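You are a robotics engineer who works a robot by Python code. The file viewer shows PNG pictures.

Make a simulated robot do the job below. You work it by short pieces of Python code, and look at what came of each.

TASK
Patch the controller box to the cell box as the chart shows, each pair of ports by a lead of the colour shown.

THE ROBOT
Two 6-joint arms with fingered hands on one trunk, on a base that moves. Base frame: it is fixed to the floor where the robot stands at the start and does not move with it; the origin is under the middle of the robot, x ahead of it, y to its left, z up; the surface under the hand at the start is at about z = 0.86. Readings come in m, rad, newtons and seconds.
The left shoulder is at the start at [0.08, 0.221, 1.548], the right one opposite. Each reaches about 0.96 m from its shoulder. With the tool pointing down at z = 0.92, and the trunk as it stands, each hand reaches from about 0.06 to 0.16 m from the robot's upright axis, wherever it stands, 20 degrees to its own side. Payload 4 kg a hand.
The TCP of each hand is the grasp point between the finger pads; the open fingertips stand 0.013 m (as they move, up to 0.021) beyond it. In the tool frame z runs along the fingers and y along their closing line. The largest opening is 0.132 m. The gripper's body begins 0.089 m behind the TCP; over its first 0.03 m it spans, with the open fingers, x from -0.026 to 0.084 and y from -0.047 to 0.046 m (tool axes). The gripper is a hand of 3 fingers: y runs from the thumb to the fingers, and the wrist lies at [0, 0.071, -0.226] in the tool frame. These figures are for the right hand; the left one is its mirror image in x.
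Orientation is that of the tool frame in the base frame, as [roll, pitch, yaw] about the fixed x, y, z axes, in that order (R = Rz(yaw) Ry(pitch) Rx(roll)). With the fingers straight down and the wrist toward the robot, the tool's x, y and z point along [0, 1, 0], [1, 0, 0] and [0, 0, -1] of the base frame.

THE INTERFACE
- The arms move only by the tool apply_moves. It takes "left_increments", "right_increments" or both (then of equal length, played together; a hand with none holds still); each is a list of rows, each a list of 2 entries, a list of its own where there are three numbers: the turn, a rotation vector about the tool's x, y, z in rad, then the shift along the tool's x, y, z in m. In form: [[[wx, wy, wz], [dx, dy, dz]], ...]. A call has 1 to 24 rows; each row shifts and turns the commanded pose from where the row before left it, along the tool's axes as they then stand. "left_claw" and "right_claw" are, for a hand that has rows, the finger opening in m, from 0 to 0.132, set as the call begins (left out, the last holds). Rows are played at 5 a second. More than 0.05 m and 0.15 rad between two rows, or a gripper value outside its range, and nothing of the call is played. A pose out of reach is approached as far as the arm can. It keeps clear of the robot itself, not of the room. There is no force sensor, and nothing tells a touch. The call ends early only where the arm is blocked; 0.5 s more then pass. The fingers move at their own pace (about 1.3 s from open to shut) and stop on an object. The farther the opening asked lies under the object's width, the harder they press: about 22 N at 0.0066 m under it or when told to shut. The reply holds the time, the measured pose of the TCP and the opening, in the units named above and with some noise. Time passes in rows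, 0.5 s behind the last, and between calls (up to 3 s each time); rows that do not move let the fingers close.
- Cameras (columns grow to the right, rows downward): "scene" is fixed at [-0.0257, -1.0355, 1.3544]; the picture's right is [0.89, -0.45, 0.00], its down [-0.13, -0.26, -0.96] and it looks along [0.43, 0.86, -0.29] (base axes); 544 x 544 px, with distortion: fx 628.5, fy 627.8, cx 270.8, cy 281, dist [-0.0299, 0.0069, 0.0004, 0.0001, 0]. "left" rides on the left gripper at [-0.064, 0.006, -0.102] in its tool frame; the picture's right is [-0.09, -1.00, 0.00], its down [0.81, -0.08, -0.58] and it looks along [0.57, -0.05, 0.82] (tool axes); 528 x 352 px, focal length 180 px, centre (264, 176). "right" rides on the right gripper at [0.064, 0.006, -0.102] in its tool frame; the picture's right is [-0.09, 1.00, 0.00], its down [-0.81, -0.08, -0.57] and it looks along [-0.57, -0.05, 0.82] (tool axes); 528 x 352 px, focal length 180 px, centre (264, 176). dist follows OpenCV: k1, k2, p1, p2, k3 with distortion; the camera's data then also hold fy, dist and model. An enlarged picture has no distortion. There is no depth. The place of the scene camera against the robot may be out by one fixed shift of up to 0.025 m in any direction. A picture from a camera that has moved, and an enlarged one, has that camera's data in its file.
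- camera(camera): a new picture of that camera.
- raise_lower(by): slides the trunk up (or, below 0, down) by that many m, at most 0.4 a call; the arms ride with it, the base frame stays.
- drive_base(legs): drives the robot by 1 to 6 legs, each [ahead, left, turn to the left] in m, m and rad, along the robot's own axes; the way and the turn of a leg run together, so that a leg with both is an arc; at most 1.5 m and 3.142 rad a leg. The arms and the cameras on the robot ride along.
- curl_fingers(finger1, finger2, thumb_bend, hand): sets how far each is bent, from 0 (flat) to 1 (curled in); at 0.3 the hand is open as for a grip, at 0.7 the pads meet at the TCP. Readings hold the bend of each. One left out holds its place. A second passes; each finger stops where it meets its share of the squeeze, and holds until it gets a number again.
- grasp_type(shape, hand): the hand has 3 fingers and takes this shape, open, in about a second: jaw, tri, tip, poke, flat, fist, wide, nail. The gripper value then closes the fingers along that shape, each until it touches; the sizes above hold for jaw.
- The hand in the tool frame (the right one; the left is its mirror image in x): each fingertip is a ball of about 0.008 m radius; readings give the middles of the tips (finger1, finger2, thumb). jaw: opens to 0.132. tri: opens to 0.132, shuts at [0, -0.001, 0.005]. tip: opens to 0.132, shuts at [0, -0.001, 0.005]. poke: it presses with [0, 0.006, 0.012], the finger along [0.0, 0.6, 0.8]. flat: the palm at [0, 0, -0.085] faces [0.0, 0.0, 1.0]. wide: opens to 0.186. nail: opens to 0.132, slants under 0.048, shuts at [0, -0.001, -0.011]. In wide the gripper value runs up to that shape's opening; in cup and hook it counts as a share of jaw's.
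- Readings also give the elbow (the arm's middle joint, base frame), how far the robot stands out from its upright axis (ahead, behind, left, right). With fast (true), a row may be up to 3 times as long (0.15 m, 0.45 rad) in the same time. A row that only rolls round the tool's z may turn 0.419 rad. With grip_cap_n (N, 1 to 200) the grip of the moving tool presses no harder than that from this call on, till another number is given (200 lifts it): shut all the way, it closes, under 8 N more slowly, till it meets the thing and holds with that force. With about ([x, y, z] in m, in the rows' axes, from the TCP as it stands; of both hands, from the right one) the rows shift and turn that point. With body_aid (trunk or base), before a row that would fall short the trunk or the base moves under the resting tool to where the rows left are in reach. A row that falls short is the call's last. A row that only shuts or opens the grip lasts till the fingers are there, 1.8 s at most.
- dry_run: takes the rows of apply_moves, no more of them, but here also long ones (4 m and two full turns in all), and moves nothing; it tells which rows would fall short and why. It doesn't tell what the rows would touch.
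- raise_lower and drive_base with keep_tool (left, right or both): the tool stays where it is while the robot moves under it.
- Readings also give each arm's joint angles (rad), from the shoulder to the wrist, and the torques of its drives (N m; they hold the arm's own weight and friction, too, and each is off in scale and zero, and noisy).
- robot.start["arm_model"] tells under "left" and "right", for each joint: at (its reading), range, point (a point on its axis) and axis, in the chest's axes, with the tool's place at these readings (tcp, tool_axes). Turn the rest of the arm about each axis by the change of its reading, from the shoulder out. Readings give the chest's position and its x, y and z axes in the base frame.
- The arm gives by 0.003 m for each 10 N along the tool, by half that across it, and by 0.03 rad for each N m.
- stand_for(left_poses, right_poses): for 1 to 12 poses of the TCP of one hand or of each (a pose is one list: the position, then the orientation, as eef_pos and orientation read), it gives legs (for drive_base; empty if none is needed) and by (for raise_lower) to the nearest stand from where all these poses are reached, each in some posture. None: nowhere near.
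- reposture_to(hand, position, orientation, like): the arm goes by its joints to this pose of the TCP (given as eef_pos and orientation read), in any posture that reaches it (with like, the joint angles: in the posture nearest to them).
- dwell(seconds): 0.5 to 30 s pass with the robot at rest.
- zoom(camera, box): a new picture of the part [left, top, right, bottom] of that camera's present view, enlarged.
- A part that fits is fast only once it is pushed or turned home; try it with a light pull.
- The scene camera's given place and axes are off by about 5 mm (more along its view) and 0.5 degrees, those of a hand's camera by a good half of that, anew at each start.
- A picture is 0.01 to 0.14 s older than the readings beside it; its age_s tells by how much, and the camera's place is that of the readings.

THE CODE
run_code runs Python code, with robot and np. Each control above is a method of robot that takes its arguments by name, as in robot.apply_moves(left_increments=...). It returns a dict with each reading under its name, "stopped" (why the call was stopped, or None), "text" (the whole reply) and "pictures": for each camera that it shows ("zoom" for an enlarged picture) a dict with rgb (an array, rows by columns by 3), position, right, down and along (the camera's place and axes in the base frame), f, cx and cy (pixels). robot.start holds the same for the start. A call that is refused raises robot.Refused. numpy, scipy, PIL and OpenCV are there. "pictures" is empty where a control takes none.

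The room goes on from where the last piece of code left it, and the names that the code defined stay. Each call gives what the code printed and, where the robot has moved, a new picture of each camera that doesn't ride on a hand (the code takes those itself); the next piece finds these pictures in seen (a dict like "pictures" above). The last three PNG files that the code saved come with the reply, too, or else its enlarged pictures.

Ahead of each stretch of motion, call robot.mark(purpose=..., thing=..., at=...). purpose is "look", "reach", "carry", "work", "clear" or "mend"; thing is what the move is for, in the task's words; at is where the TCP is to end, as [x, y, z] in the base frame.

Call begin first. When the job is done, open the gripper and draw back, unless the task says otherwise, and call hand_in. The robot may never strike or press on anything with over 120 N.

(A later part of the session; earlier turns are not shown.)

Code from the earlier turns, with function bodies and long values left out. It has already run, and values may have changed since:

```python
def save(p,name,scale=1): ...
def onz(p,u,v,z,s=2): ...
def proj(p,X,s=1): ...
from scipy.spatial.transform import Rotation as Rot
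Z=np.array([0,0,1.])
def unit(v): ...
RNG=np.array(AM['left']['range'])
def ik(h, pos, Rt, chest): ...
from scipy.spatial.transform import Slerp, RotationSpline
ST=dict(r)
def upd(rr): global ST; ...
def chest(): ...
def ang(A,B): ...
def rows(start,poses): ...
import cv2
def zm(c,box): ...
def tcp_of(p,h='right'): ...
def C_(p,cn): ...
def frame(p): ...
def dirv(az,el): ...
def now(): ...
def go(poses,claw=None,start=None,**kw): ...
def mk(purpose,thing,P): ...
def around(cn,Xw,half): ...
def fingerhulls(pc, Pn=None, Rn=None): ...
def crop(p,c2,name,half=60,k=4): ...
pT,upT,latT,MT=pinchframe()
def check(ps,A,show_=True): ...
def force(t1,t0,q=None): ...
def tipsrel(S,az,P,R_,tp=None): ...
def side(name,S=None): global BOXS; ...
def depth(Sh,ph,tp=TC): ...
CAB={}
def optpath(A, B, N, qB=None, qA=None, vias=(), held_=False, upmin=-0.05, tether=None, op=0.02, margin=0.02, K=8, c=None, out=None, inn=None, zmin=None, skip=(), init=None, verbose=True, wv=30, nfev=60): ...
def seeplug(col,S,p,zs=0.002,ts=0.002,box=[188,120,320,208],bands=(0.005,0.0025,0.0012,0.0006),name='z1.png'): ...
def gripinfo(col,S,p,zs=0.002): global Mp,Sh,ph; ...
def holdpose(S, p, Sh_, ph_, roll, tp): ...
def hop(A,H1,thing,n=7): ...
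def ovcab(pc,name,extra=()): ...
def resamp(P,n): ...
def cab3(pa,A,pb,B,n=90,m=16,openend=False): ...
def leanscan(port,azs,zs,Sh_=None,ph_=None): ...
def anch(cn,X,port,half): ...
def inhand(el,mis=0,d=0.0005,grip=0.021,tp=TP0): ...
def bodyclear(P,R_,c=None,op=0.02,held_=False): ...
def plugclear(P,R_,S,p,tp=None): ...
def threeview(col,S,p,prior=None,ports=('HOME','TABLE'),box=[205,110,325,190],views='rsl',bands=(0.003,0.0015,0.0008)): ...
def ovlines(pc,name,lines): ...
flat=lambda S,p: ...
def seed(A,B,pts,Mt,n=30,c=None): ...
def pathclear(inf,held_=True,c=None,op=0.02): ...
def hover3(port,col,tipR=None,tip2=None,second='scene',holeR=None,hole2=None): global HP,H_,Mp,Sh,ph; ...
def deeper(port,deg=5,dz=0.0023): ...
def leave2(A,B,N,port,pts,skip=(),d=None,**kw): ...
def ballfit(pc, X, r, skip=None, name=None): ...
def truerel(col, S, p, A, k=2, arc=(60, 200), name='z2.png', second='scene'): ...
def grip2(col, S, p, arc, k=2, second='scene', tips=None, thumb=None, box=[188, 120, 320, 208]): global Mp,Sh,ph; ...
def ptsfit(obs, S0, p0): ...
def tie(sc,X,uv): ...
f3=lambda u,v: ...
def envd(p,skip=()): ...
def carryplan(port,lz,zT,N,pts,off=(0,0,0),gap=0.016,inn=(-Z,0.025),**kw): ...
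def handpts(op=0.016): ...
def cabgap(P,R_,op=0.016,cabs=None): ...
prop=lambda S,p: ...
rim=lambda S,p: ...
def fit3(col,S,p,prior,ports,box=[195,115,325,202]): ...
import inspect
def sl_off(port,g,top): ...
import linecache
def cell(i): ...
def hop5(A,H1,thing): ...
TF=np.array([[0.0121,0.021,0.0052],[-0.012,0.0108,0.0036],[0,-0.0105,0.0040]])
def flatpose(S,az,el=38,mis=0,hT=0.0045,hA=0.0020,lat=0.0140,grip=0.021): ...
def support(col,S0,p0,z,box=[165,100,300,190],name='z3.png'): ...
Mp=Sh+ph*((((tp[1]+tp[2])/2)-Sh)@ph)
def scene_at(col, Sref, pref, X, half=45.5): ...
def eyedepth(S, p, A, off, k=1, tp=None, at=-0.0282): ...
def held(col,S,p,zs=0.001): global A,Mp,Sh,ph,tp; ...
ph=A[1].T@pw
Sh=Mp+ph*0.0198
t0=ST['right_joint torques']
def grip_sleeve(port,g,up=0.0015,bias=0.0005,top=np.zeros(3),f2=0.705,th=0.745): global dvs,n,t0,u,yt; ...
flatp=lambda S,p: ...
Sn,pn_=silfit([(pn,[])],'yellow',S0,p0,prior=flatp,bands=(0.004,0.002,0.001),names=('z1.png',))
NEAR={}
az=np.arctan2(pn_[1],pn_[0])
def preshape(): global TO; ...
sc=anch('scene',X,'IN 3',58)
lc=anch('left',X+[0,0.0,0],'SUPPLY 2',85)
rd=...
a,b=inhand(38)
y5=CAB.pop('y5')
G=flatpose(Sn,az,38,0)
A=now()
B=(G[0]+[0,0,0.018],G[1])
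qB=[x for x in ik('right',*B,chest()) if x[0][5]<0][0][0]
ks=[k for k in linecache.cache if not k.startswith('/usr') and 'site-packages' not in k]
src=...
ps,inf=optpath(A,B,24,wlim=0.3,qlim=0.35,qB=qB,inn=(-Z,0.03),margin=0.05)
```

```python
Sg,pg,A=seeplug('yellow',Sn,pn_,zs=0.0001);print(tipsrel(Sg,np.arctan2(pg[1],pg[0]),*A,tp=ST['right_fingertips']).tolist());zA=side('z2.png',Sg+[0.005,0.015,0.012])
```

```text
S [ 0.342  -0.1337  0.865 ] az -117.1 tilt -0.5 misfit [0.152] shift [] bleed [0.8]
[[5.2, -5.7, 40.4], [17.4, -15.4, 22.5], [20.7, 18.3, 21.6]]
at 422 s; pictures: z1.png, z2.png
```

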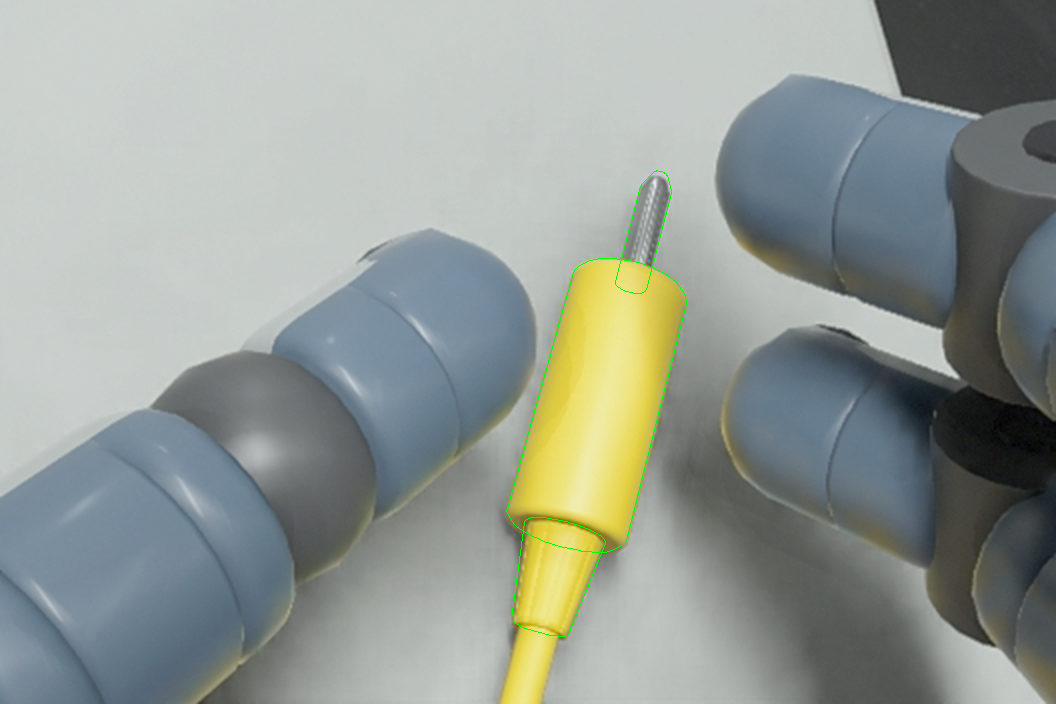

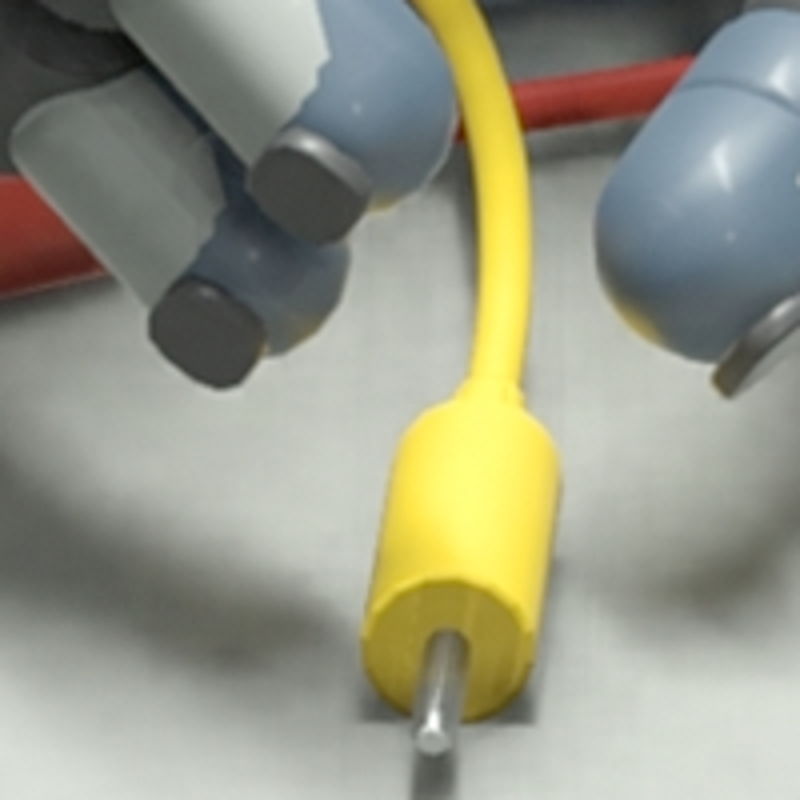

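```python
TF[2]=[0,-0.0103,0.0046];TF[1]=[-0.012,0.0106,0.0042];TO=np.array([[0.0119,0.0211,0.0049],[-0.012,0.0211,0.0055],TF[2]])
def flatdown(col,Sg,pg,A,thing,el=38,mis=0,extra=0.001,lat=0.014,purpose='reach'):
    global t0
    azg=np.arctan2(pg[1],pg[0]);pg=dirv(azg,0);left_=np.cross(Z,pg);G=flatpose(Sg,azg,el,mis,hT=0.0042,hA=0.0021,lat=lat);t0=ST['right_joint torques'];h=(A[0]-G[0])[2]
    Rm=Slerp([0,1],Rot.from_matrix([A[1],G[1]]))([0.7]).as_matrix()[0];mk(purpose,thing,G[0])
    ps=([(((A[0]+G[0]*2)/3+left_*0.001)*[1,1,0]+Z*(G[0][2]+h*0.7),Rm)] if h>0.013 else [])+[(G[0]+left_*0.0012+Z*0.006,G[1]),(G[0]+left_*0.0004+Z*0.0015,G[1]),(G[0]-Z*extra,G[1])]
    go(ps,start=A);print(force(ST['right_joint torques'],t0));return G
G=flatdown('yellow',Sg,pg,A,'second yellow lead, second plug')
```

```text
t 423.5 err [ 1.4269 -1.2597  1.617 ] mm [-0.0058  0.0037 -0.0038] w 0.0181 cz 1.5405
[-0.7403  0.2905 -1.8985]
at 423 s; pictures: scene
```

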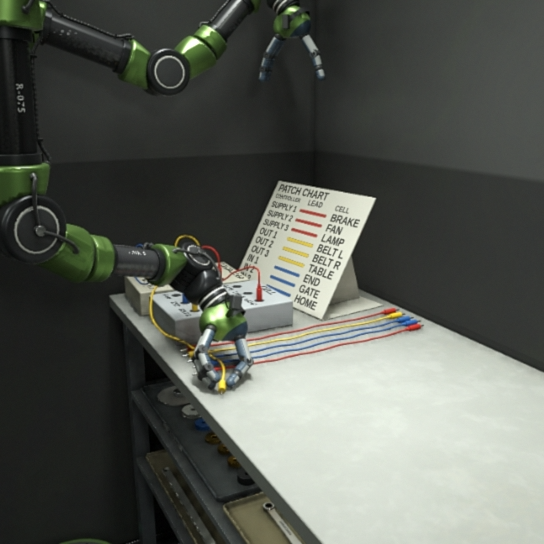

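```python
Sg2,pg2,A2=seeplug('yellow',Sg,pg,zs=0.0001);print(tipsrel(Sg2,np.arctan2(pg2[1],pg2[0]),*A2).tolist(),ST['right_fingertips']);zA=side('z2.png',Sg+[0.005,0.012,0.006])
```

```text
S [ 0.343  -0.1335  0.8653] az -114.7 tilt -0.5 misfit [0.205] shift [] bleed [1.4]
[[4.9, -7.9, 22.9], [17.5, -17.7, 5.0], [20.2, 15.8, 4.7]] [[0.0119, 0.0211, 0.0049], [-0.0119, 0.021, 0.0058], [-0.0002, -0.0101, 0.0031]]
at 423 s; pictures: z1.png, z2.png
```

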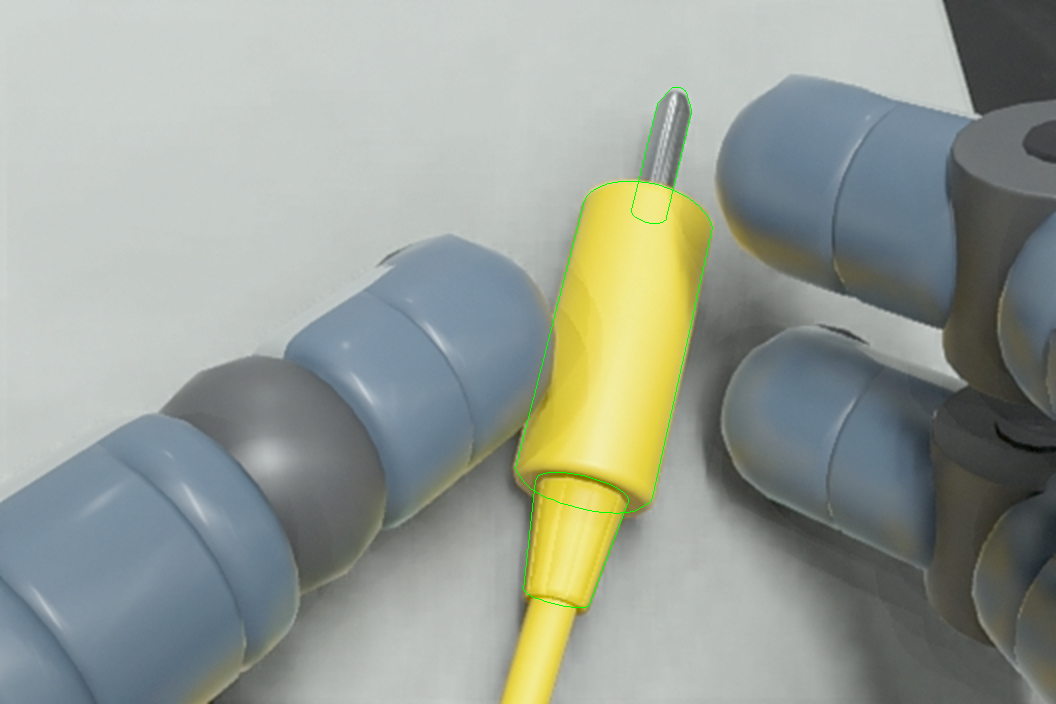

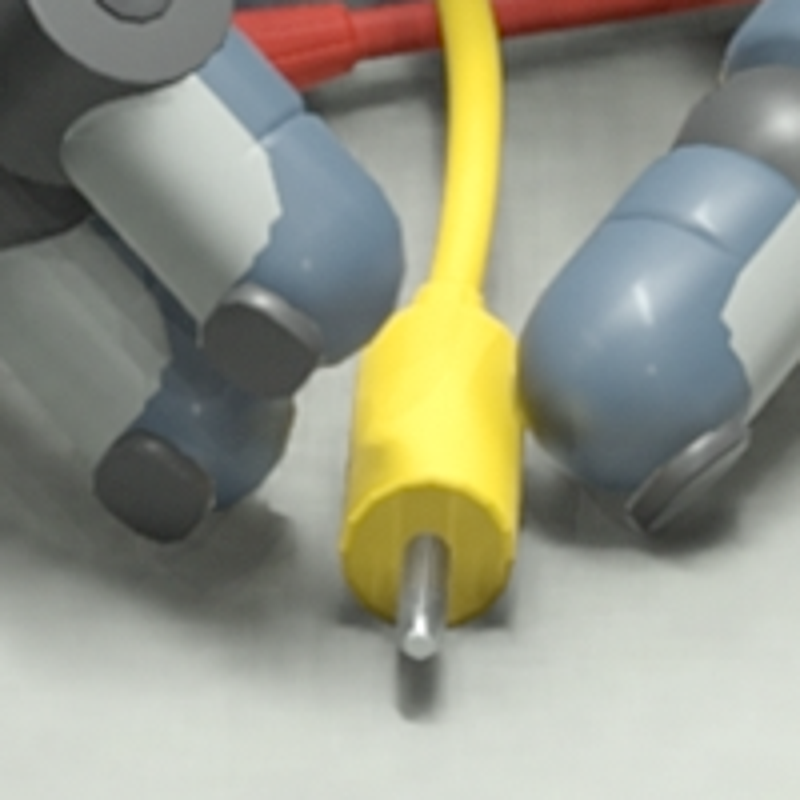

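```python
r=upd(robot.curl_fingers(finger2=0.72,hand='right'));print(r['right_bend'])
```

```text
[0.62, 0.7, 0.68]
at 425 s; pictures: scene
```

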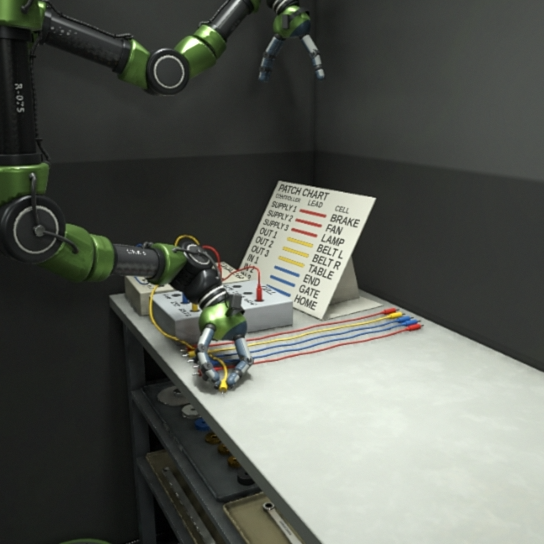

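```python
Sg3,pg3,A3=gripinfo('yellow',Sg2,pg2,zs=0.0001);tp=np.array(ST['right_fingertips']);print(tipsrel(Sg3,np.arctan2(pg3[1],pg3[0]),*A3,tp=tp).tolist(),force(ST['right_joint torques'],t0));zA=side('z2.png')
save(robot.camera(camera='right')['pictures']['right'],'z3.png',2)
```

```text
S [ 0.3429 -0.1325  0.8656] az -123.1 tilt -0.3 misfit [0.178] shift [] bleed [1.]
tips [[0.0119, 0.0211, 0.0049], [-0.0117, 0.0089, 0.0043], [0.0004, -0.0115, 0.0032]] d,grip,angle [ 4.9 20.6 38.3] axial A-T -3.3 tip distance 23.7
[[2.3, -9.4, 24.4], [19.0, -10.5, 3.6], [22.3, 12.8, 6.8]] [ 2.3917  0.3576 -7.6643]
at 425 s; pictures: z1.png, z2.png, z3.png
```

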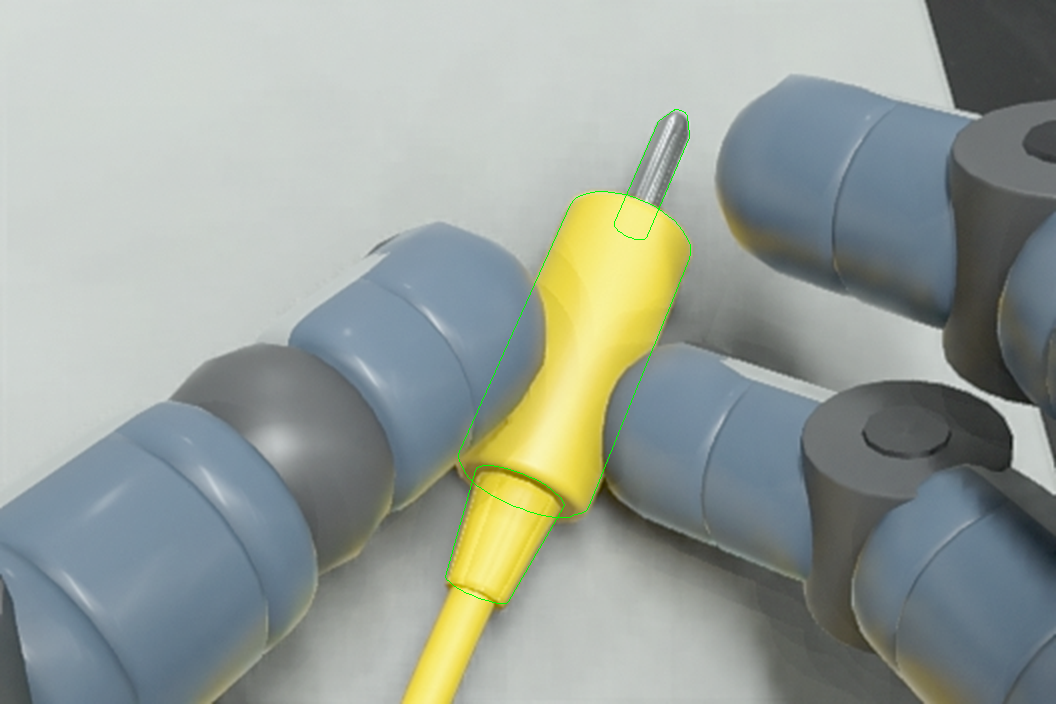

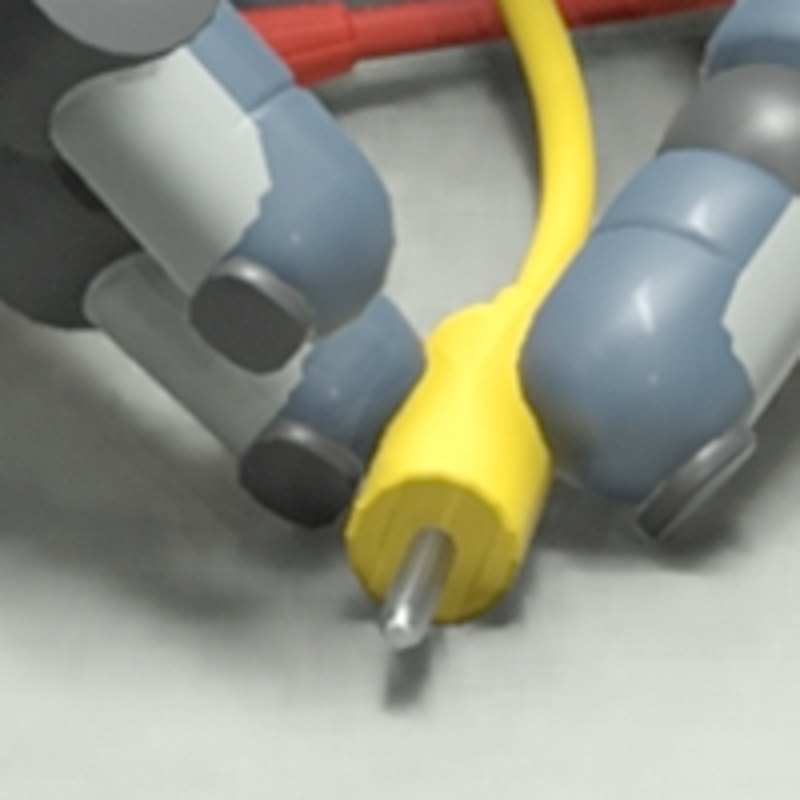

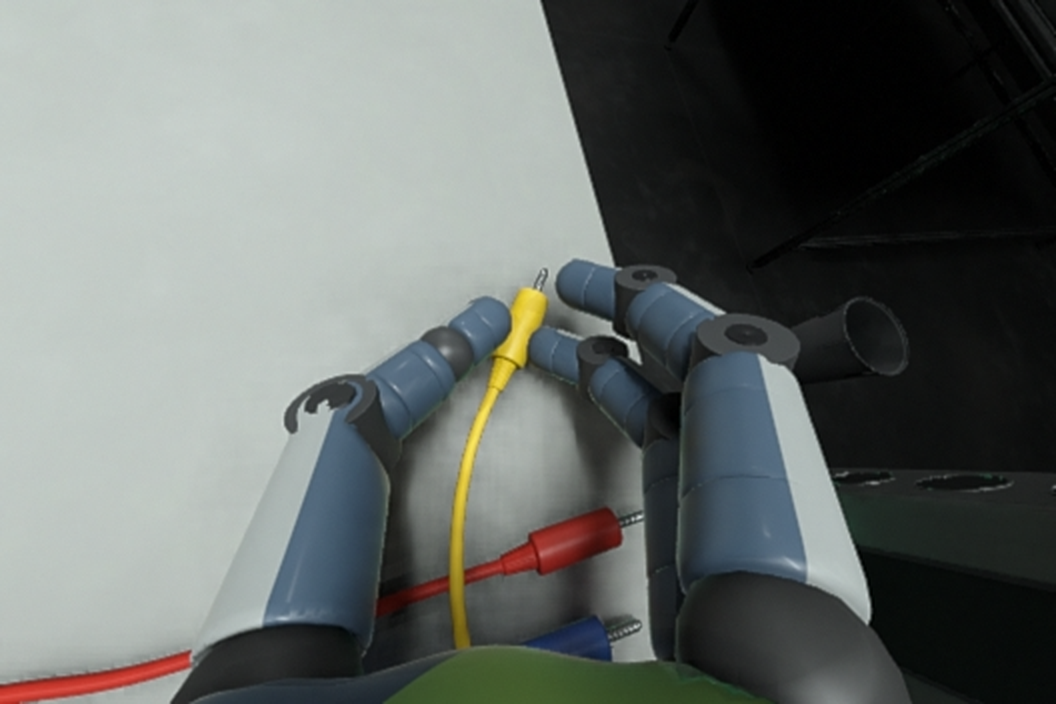

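```python
Sg3,pg3,A3=gripinfo('yellow',Sg3+[0,0,0.001],pg3,zs=0.00003)
Ss,pss=support('red',NEAR[4][0]+[0,0,0.0016],NEAR[4][1],Sg3[2],box=[225,235,345,315])
pt_=dirv(np.radians(-160),0);St=Ss-pss*0.016+pt_*0.020+[0,0,0.012];c_=A3[1]@(tp[2]-tp[1]);roll0=np.degrees(np.arcsin(c_[2]/np.linalg.norm(c_)));print(roll0)
H1=holdpose(St+[0,0,0.0012],pt_,Sh,ph,roll0,tp);M0,M1=A3[0]+A3[1]@Mp,H1[0]+H1[1]@Mp;print(M0,M1,bodyclear(*H1,held_=True))
sl=Slerp([0,1],Rot.from_matrix([A3[1],H1[1]]));ps=[]
for u,w,z in[(0.05,0.12,-0.04),(0.2,0.33,-0.03),(0.36,0.55,-0.03),(0.48,0.74,0.0),(0.56,0.88,0.85),(0.74,0.97,1.3),(0.94,1,1.25),(1,1,1.0)]:
    R_=sl([w]).as_matrix()[0];M=M0+(M1-M0)*u;M[2]=M0[2]+(M1[2]-M0[2])*z;ps.append((M-R_@Mp,R_))
print([plugclear(*p_,Ss,pss,tp=tp) for p_ in ps],[round(ang(a[1],b[1]),2) for a,b in zip([A3]+ps,ps)])
```

```text
S [ 0.3433 -0.1322  0.8666] az -123.2 tilt -0.1 misfit [0.147] shift [] bleed [0.6]
tips [[0.0119, 0.0211, 0.0049], [-0.0117, 0.0089, 0.0043], [0.0004, -0.0115, 0.0032]] d,grip,angle [ 4.  20.2 38.4] axial A-T -3.4 tip distance 23.7
S [ 0.333  -0.0486  0.8666] az -177.3 tilt 0.0 misfit [0.143] shift [] bleed [0.9]
7.559374250660354
[ 0.3543 -0.1153  0.8666] [ 0.3492 -0.0478  0.8798] ([-0.35, 0.12, 0.0, 1.19, -0.74, -1.73, -2.43], 0.28, {'table': 14, 'plugs': 38})
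[[28.4, 46.3], [20.1, 44.2], [11.5, 38.0], [5.3, 30.9], [10.0, 29.1], [7.6, 21.8], [6.2, 12.0], [4.8, 7.0]] [np.float64(0.08), np.float64(0.14), np.float64(0.14), np.float64(0.12), np.float64(0.09), np.float64(0.06), np.float64(0.02), np.float64(0.0)]
at 425 s; pictures: z1.png, z3.png
```

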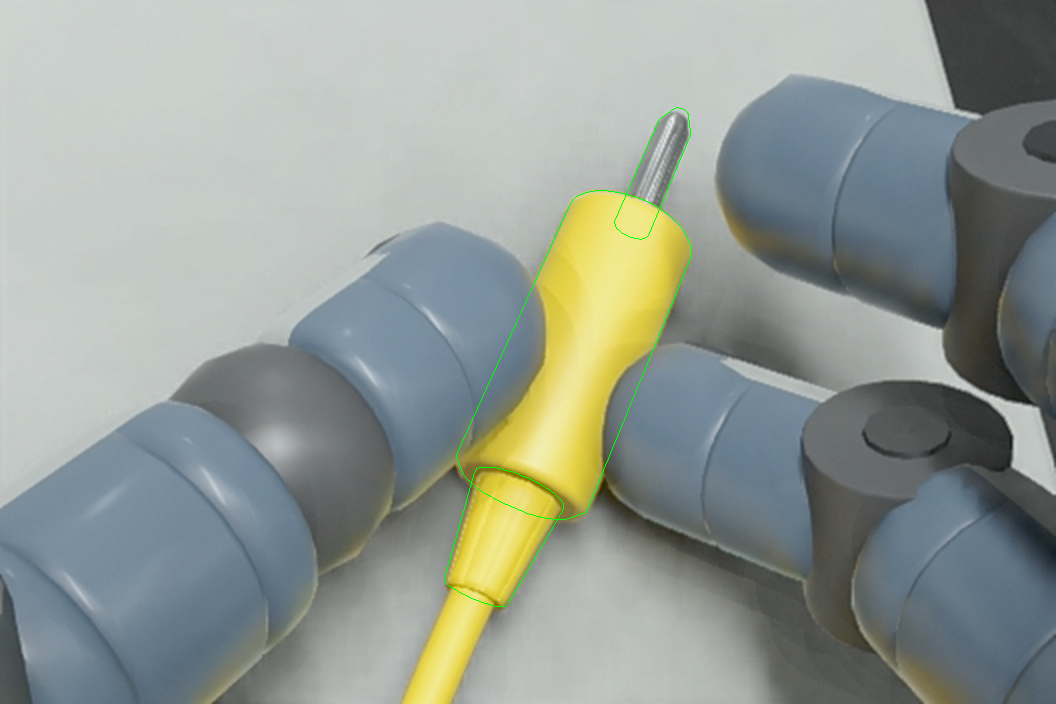

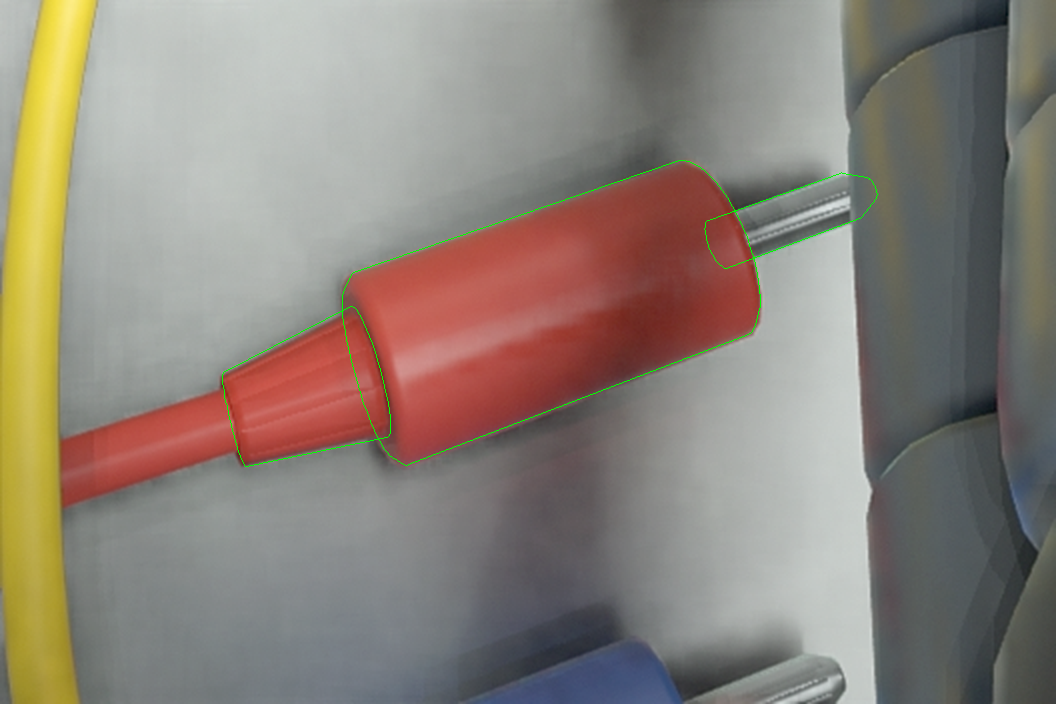

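```python
ps=[(p_[0]-[0,0.0003*i/7,0],p_[1]) for i,p_ in enumerate(ps)]
mk('carry','second yellow lead, second plug (onto the red plug for a deeper grip)',H1[0]);go(ps,start=(A3[0]-[0,0,0.0027],A3[1]));tp=np.array(ST['right_fingertips']);print(tp.tolist(),'tip distance %.1f'%(np.linalg.norm(tp[1]-tp[2])*1e3))
```

```text
t 427.3 err [ 0.0284 -1.4777 -0.3603] mm [-0.0022 -0.0093  0.0048] w 0.0191 cz 1.54
[[0.0119, 0.0211, 0.0049], [-0.012, 0.0082, 0.0046], [-0.0004, -0.0116, 0.0047]] tip distance 22.9
at 427 s; pictures: scene
```

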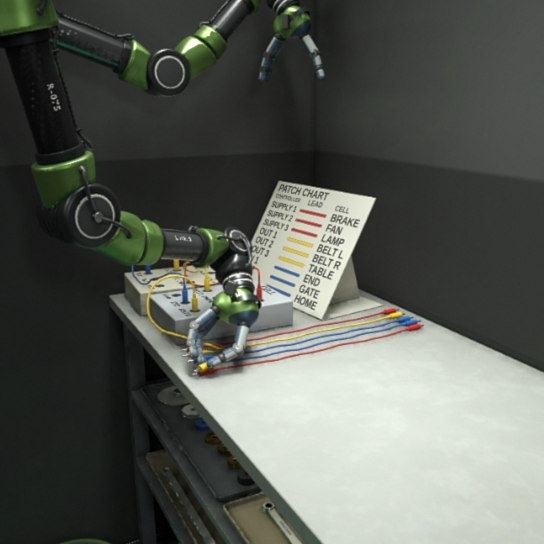

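```python
S6,p6,A=seeplug('yellow',St,pt_,zs=0.001,ts=0.03,box=[188,110,332,206]);zA=side('z2.png',St-pt_*0.015);print(np.round(depth(A[1].T@(S6-A[0]),A[1].T@p6,tp),1),(S6-St)*1e3)
```

```text
S [ 0.3308 -0.0593  0.8775] az -153.3 tilt 4.5 misfit [0.129] shift [] bleed [0.6]
[ 4.8 19.2 42.5] [ 0.5434 -4.6214 -1.1202]
at 427 s; pictures: z1.png, z2.png
```

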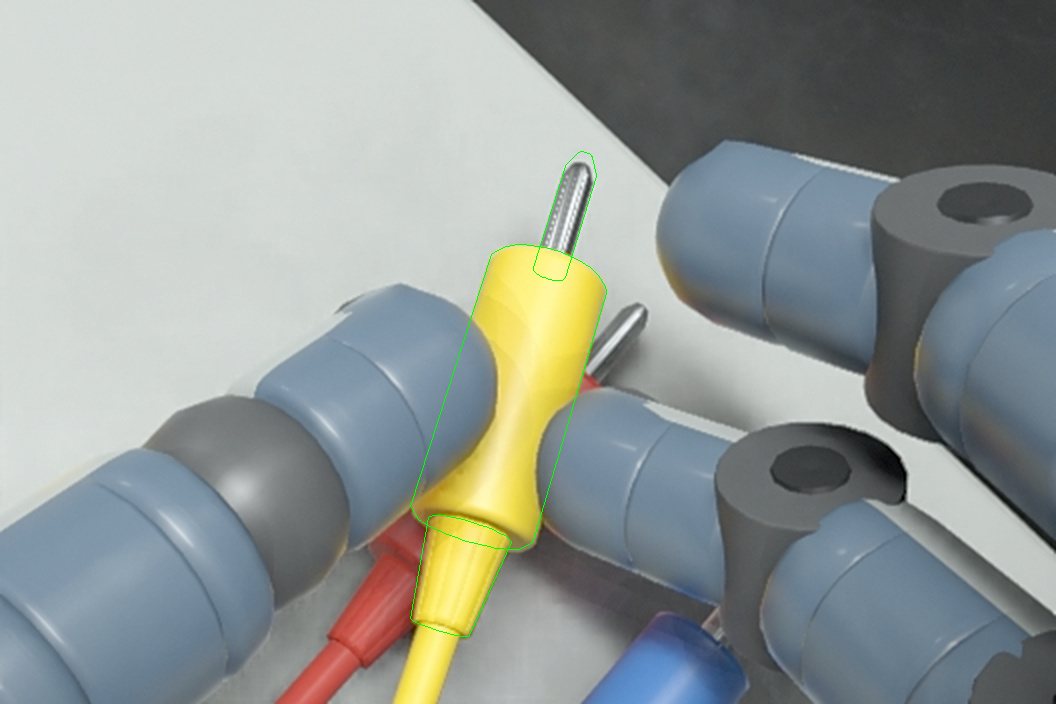

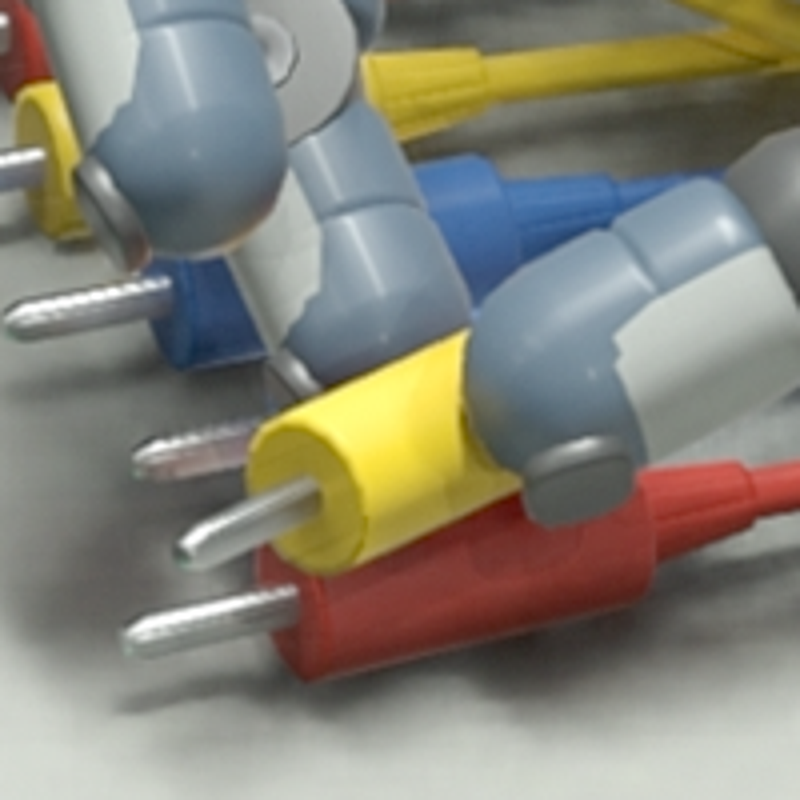

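```python
def twoplugs(col,S,p,cs,Ss,pss,zsup,box=[188,110,332,206],names=('z1.png','z2.png')):
    z_=zm('right',box);rc=C_(z_,'right');Pn,Rn=tcp_of(z_);sc=C_(around('scene',S,45.5),'scene');hr=fingerhulls(rc,Pn,Rn)
    def hull(pc,S,p):
        a,b=frame(p);an=np.linspace(0,6.28,16);X=np.vstack([S-p*t+np.outer(np.cos(an),a)*r+np.outer(np.sin(an),b)*r for t,r in((0,0.0066),(0.0285,0.0066),(0.039,0.0036))])
        return cv2.convexHull(np.round(proj(pc,X,2)).astype(np.int32))
    return z_,rc,sc,(Pn,Rn)
z_,rc,sc,A=twoplugs('yellow',S6,p6,'red',Ss,pss,0.8666);print(type(fingerhulls(rc,*A)),[h.shape for h in fingerhulls(rc,*A)][:3])
T1=onz(rc,643,308,0.8666);T2=onz(rc,352,650,0.8666);print(T1,T2,np.linalg.norm(T1-T2));ps_=unit(T1-T2);Ss2=(T1+T2)/2+ps_*(0.026-0.0141);print(Ss2,np.degrees(np.arctan2(ps_[1],ps_[0])))
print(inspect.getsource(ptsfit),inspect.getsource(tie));crop(sc,proj(sc,St-pt_*0.015,2),'z2.png',200,2)
```

```text
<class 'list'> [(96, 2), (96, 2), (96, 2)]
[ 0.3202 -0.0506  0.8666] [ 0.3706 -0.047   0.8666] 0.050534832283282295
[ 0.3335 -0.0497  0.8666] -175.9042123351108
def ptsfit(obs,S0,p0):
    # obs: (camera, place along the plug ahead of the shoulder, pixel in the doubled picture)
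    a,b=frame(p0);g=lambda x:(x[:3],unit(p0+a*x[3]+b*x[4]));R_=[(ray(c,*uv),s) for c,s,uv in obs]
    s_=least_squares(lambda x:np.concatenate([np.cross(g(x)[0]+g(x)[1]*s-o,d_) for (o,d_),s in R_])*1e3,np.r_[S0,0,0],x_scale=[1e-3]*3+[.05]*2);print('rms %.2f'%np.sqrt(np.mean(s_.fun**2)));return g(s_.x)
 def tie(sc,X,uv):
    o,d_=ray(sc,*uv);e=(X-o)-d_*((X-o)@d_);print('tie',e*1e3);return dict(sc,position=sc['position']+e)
at 427 s; pictures: z2.png
```

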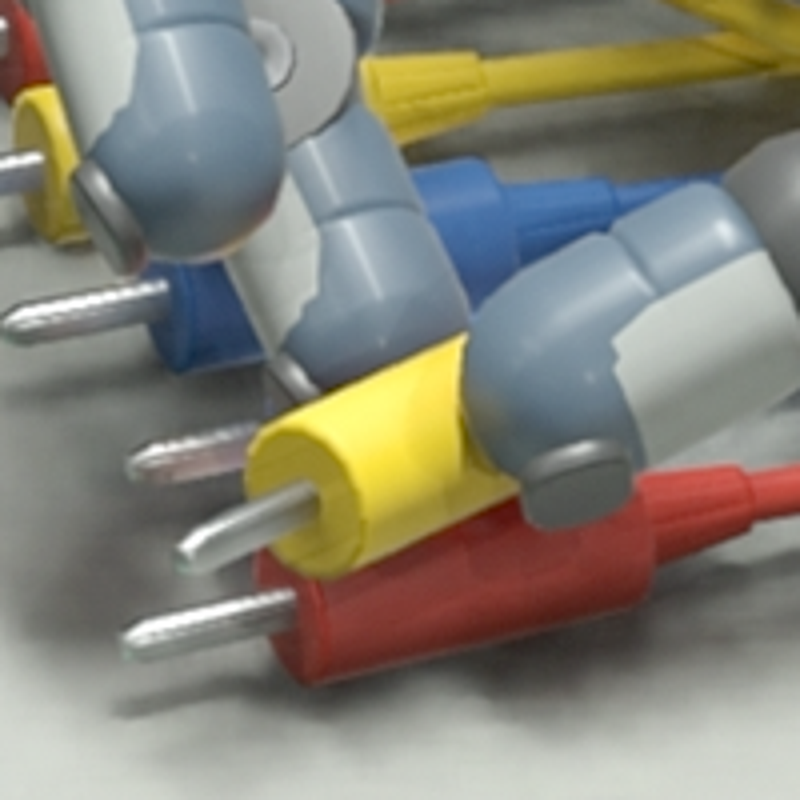

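```python
o_=crop(sc,proj(sc,St-pt_*0.015,2),'z2.png',200,2);f=lambda u,v:(o_[0]+u/2,o_[1]+v/2)
s2=tie(sc,A[0]+A[1]@tp[0],f(182,158))
Sy,py=ptsfit([(rc,0.0141,(580,163)),(rc,-0.038,(442,623)),(s2,0.0141,f(176,558)),(s2,0,f(305,500))],S6,p6)
Sr,pr=ptsfit([(rc,0.0141,(644,306)),(rc,-0.038,(352,650)),(s2,0.0141,f(122,646)),(s2,0,f(287,611)),(s2,-0.038,f(746,499))],Ss,pss)
for S_,p_ in((Sy,py),(Sr,pr)): print(S_,np.degrees(np.arctan2(p_[1],p_[0])),np.degrees(np.arcsin(p_[2])))
print(np.round(depth(A[1].T@(Sy-A[0]),A[1].T@py,tp),1));lf=np.cross(Z,pr)
for t in(0,0.01,0.02,0.028): e=Sy-py*t-Sr;print(t,np.round([-e@pr*1e3,e@lf*1e3,e[2]*1e3],1))
print('thumb',proj(s2,A[0]+A[1]@tp[2],2)*2-np.array(o_)*2,'finger 2',proj(s2,A[0]+A[1]@tp[1],2)*2-np.array(o_)*2)
```

```text
tie [-0.7508  0.336   0.1662]
rms 0.21
rms 0.37
[ 0.3315 -0.0595  0.8776] -153.1535113026587 -0.8105453347788916
[ 0.3332 -0.0501  0.8644] -175.84491514126242 0.0315216532814393
[ 3.  19.  37.3]
0 [-2.4  9.2 13.2]
0.01 [ 6.8  5.3 13.3]
0.02 [16.1  1.5 13.5]
0.028 [23.4 -1.6 13.6]
thumb [579.5709 393.7255] finger 2 [357.2222 348.7927]
at 427 s; pictures: z2.png
```

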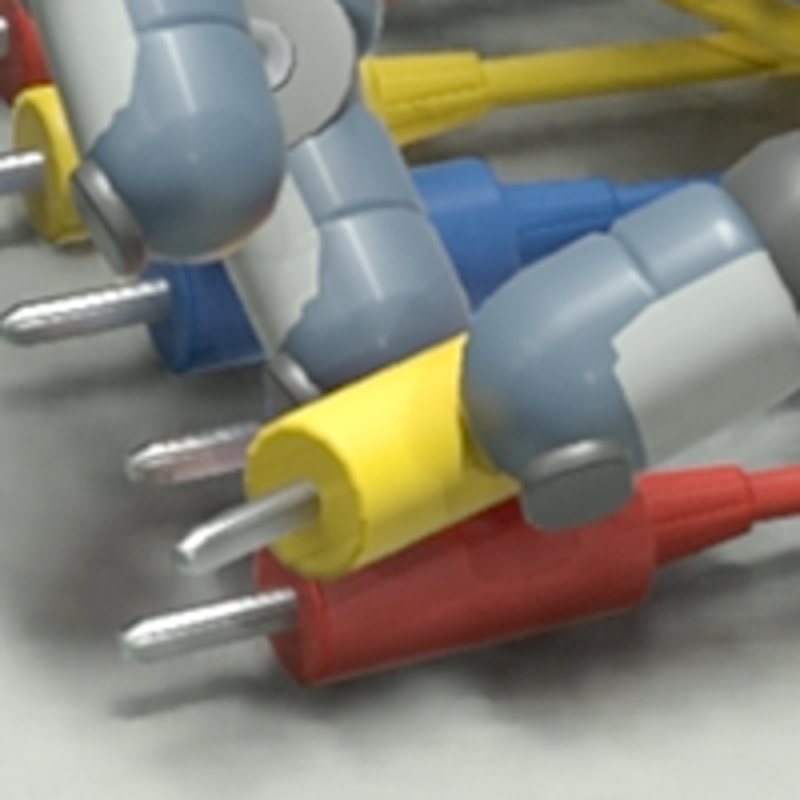

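```python
TD=np.array([[0.012,0.021,0.005],[-0.012,0.011,0.005],[0,-0.0114,0.0042]])   # tips in the deep pinch, thumb fixed
def deepen(Sp,pp,A,thing,el=37,roll=3,d=0.0,grip=0.0205,lag=0.001,f2=0.655):
    global t0
    a,b=inhand(el,0,d=d,grip=grip,tp=TD);Gf=holdpose(Sp,pp,a,b,roll,TD);M0,M1=A[0]+A[1]@MT,Gf[0]+Gf[1]@MT;print('pinch moves',(M1-M0)*1e3,'turn %.1f'%np.degrees(ang(A[1],Gf[1])))
    mk('reach',thing,Gf[0]);r=upd(robot.curl_fingers(finger2=f2,hand='right'));print(r['right_fingertips']);t0=ST['right_joint torques']
    sl=Slerp([0,1],Rot.from_matrix([A[1],Gf[1]]));ps=[(M0+(M1-Z*lag-M0)*u-R_@MT,R_) for u in(0.35,0.8,1) for R_ in sl([u]).as_matrix()]
    go(ps,start=A);print(force(ST['right_joint torques'],t0),ST['right_fingertips'],'off',(now()[0]-Gf[0])*1e3);return Gf
pp=dirv(np.radians(-153),0);Sp=np.r_[Sy[:2]+[0,0.0012],Sr[2]+0.012]
Gf=deepen(Sp,pp,A,'second yellow lead, second plug (deeper grip)',lag=0.0005)
```

```text
pinch moves [ 2.9504  0.0643 -4.997 ] turn 3.3
[[0.0119, 0.0211, 0.0049], [-0.0121, 0.017, 0.0048], [0.0003, -0.0098, 0.0052]]
t 429.1 err [0.2477 0.174  2.0144] mm [-0.0041  0.0054 -0.001 ] w 0.0187 cz 1.54
[0.6925 0.588  0.2872] [[0.0119, 0.0211, 0.0049], [-0.0124, 0.0168, 0.0047], [0.0003, -0.0098, 0.0052]] off [ 1.2104 -0.0669 -0.2074]
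at 429 s; pictures: scene, 1821_zoom.png
```

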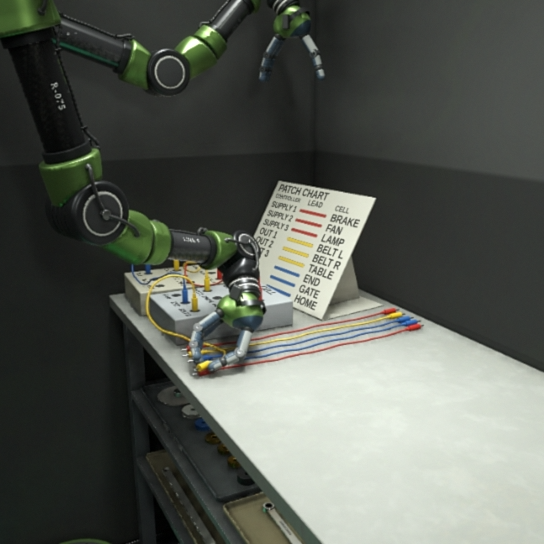

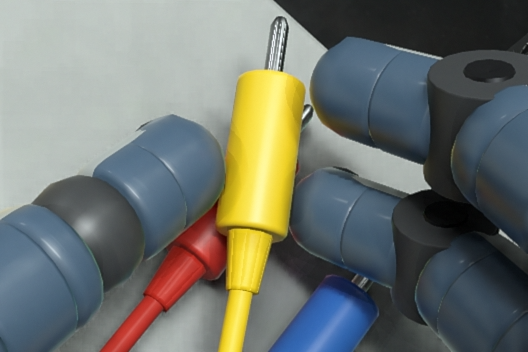

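```python
def views(S):
    global rc,sc,A,o_,f
    z_=zm('right',[188,110,332,206]);rc=C_(z_,'right');A=tcp_of(z_);save(z_,'z1.png',2);sc=C_(around('scene',S,45.5),'scene');o_=crop(sc,proj(sc,S,2),'z2.png',200,2);f=lambda u,v:(o_[0]+u/2,o_[1]+v/2)
views(St-pt_*0.015)
```

```text
at 429 s; pictures: z1.png, z2.png
```

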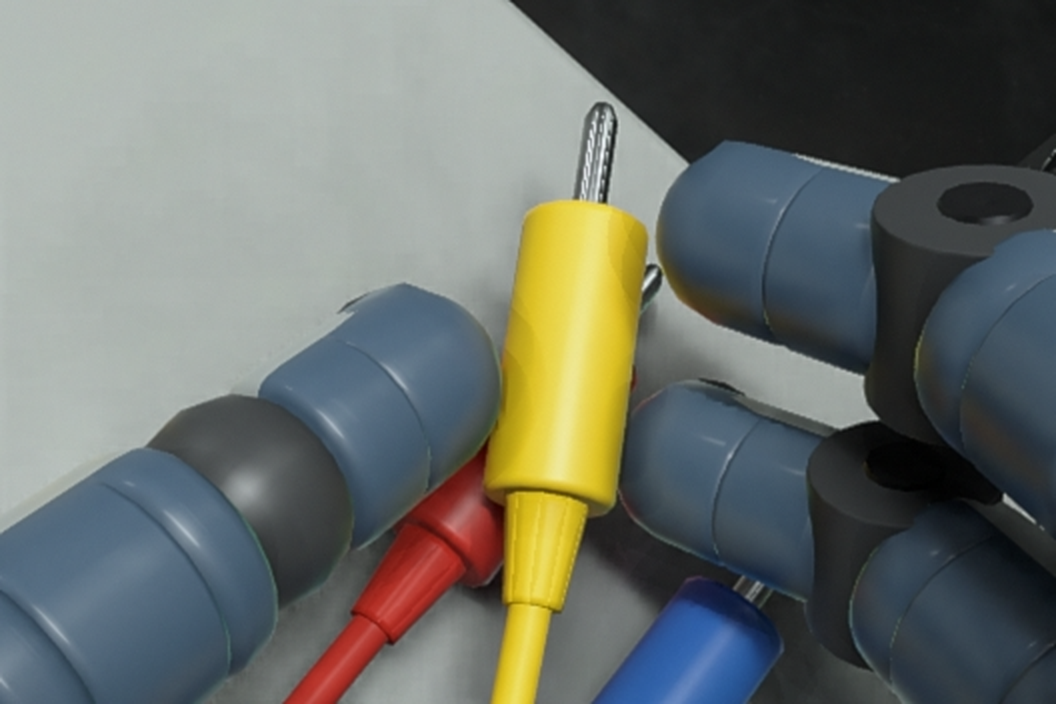

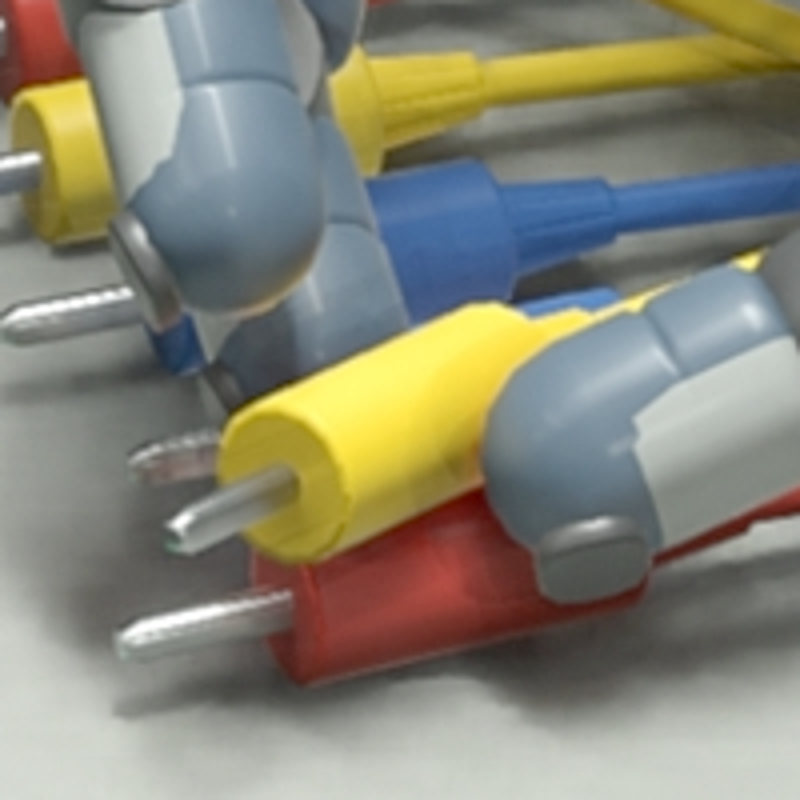

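```python
tp=np.array(ST['right_fingertips']);s2=tie(sc,A[0]+A[1]@tp[0],f(225,212))
Sy,py=ptsfit([(rc,0.0141,(603,101)),(rc,-0.038,(532,603)),(s2,0.0141,f(168,540)),(s2,0,f(282,486))],Sy,py)
print(Sy,np.degrees(np.arctan2(py[1],py[0])),np.degrees(np.arcsin(py[2])),np.round(depth(A[1].T@(Sy-A[0]),A[1].T@py,TD),1),'axial',(TD[2]-TD[1])@(A[1].T@py)*1e3)
print('thumb',proj(s2,A[0]+A[1]@tp[2],2)*2-np.array(o_)*2)
Sh_,ph_,_=seeplug('yellow',Sy,py,zs=0.003,ts=0.01,box=[188,110,332,206]);print(np.round(depth(A[1].T@(Sh_-A[0]),A[1].T@ph_,TD),1))
```

```text
tie [0.7695 0.1029 0.8355]
rms 0.15
[ 0.3319 -0.0587  0.879 ] -147.40322525227143 3.5904117954244565 [-1.7 21.4 40.8] axial 2.630354598317366
thumb [583.7557 459.6462]
S [ 0.3313 -0.0585  0.8787] az -147.7 tilt 4.9 misfit [0.147] shift [] bleed [0.8]
[-0.9 21.8 42. ]
at 429 s; pictures: z1.png
```

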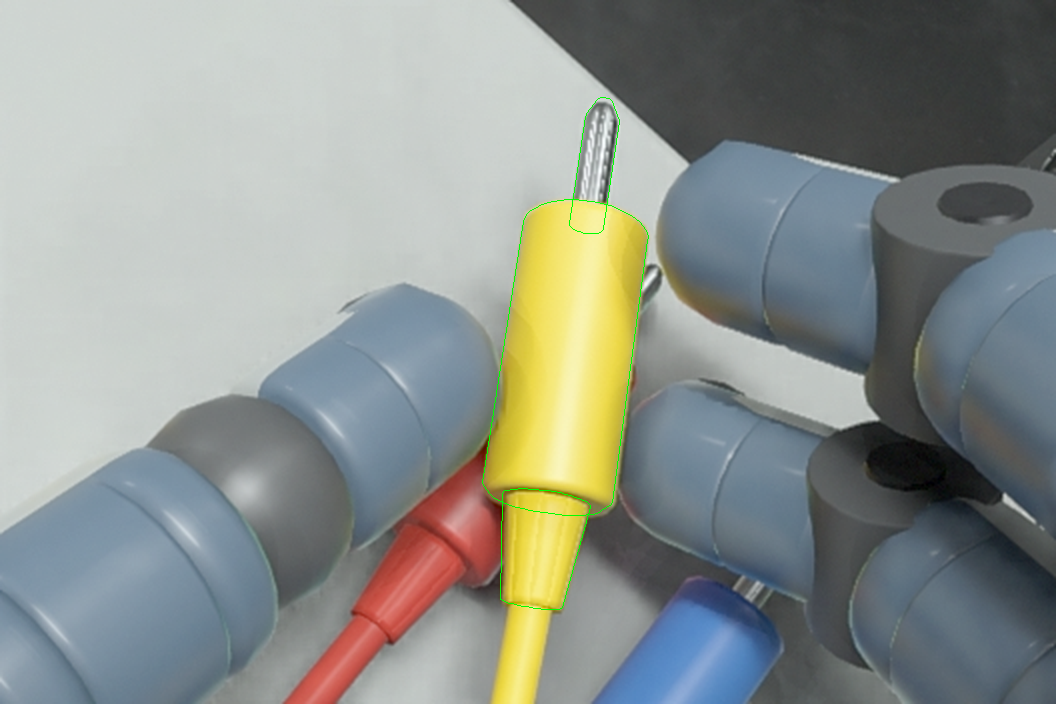

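```python
Mw=A[0]+A[1]@MT;r_=Rot.from_rotvec(Z*np.radians(5)).as_matrix();go([(Mw+r_@(A[0]-Mw)+Z*0.0011+py*0.0006,r_@A[1])],start=A);print((now()[0]-A[0])*1e3)
r=upd(robot.curl_fingers(finger2=0.72,hand='right'));print(r['right_bend'],r['right_fingertips'])
```

```text
t 429.9 err [-2.5267 -1.3433  1.6823] mm [-0.0025  0.0025 -0.0025] w 0.0187 cz 1.5401
[-2.4302  0.3757  2.6301]
[0.62, 0.69, 0.69] [[0.0119, 0.0211, 0.0049], [-0.0125, 0.0088, 0.0047], [0.0, -0.0134, 0.0061]]
at 431 s; pictures: scene, 1828_zoom.png
```

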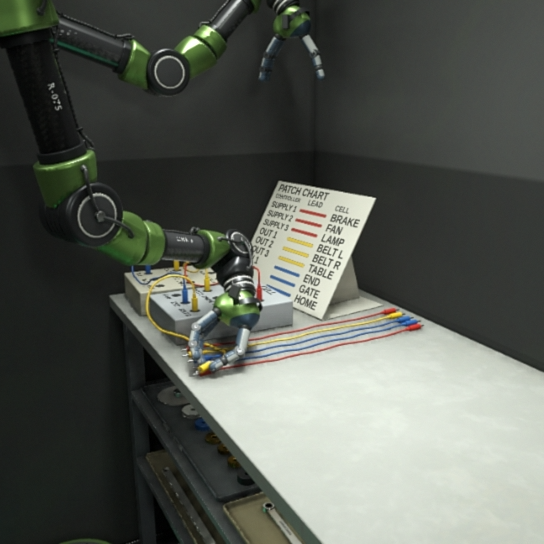

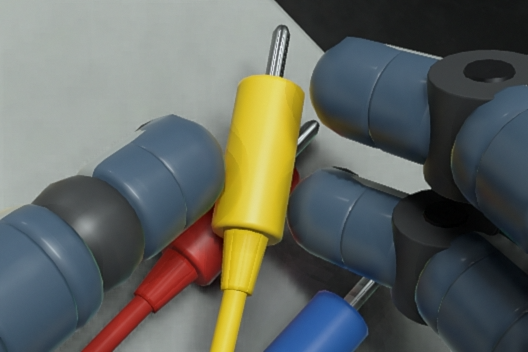

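```python
S9,p9=held('yellow',Sy,py,zs=0.002);views(St-pt_*0.015)
```

```text
S [ 0.3309 -0.0615  0.8778] az -148.9 tilt 3.9 misfit [0.15] shift [] bleed [0.8]
[[0.0119, 0.0211, 0.0049], [-0.0125, 0.0088, 0.0047], [0.0, -0.0134, 0.0061]] tip distance 25.5 [ 1.6 21.9 40.6] axial 1.8 finger 1 over shoulder -3.6
at 431 s; pictures: z1.png, z2.png
```

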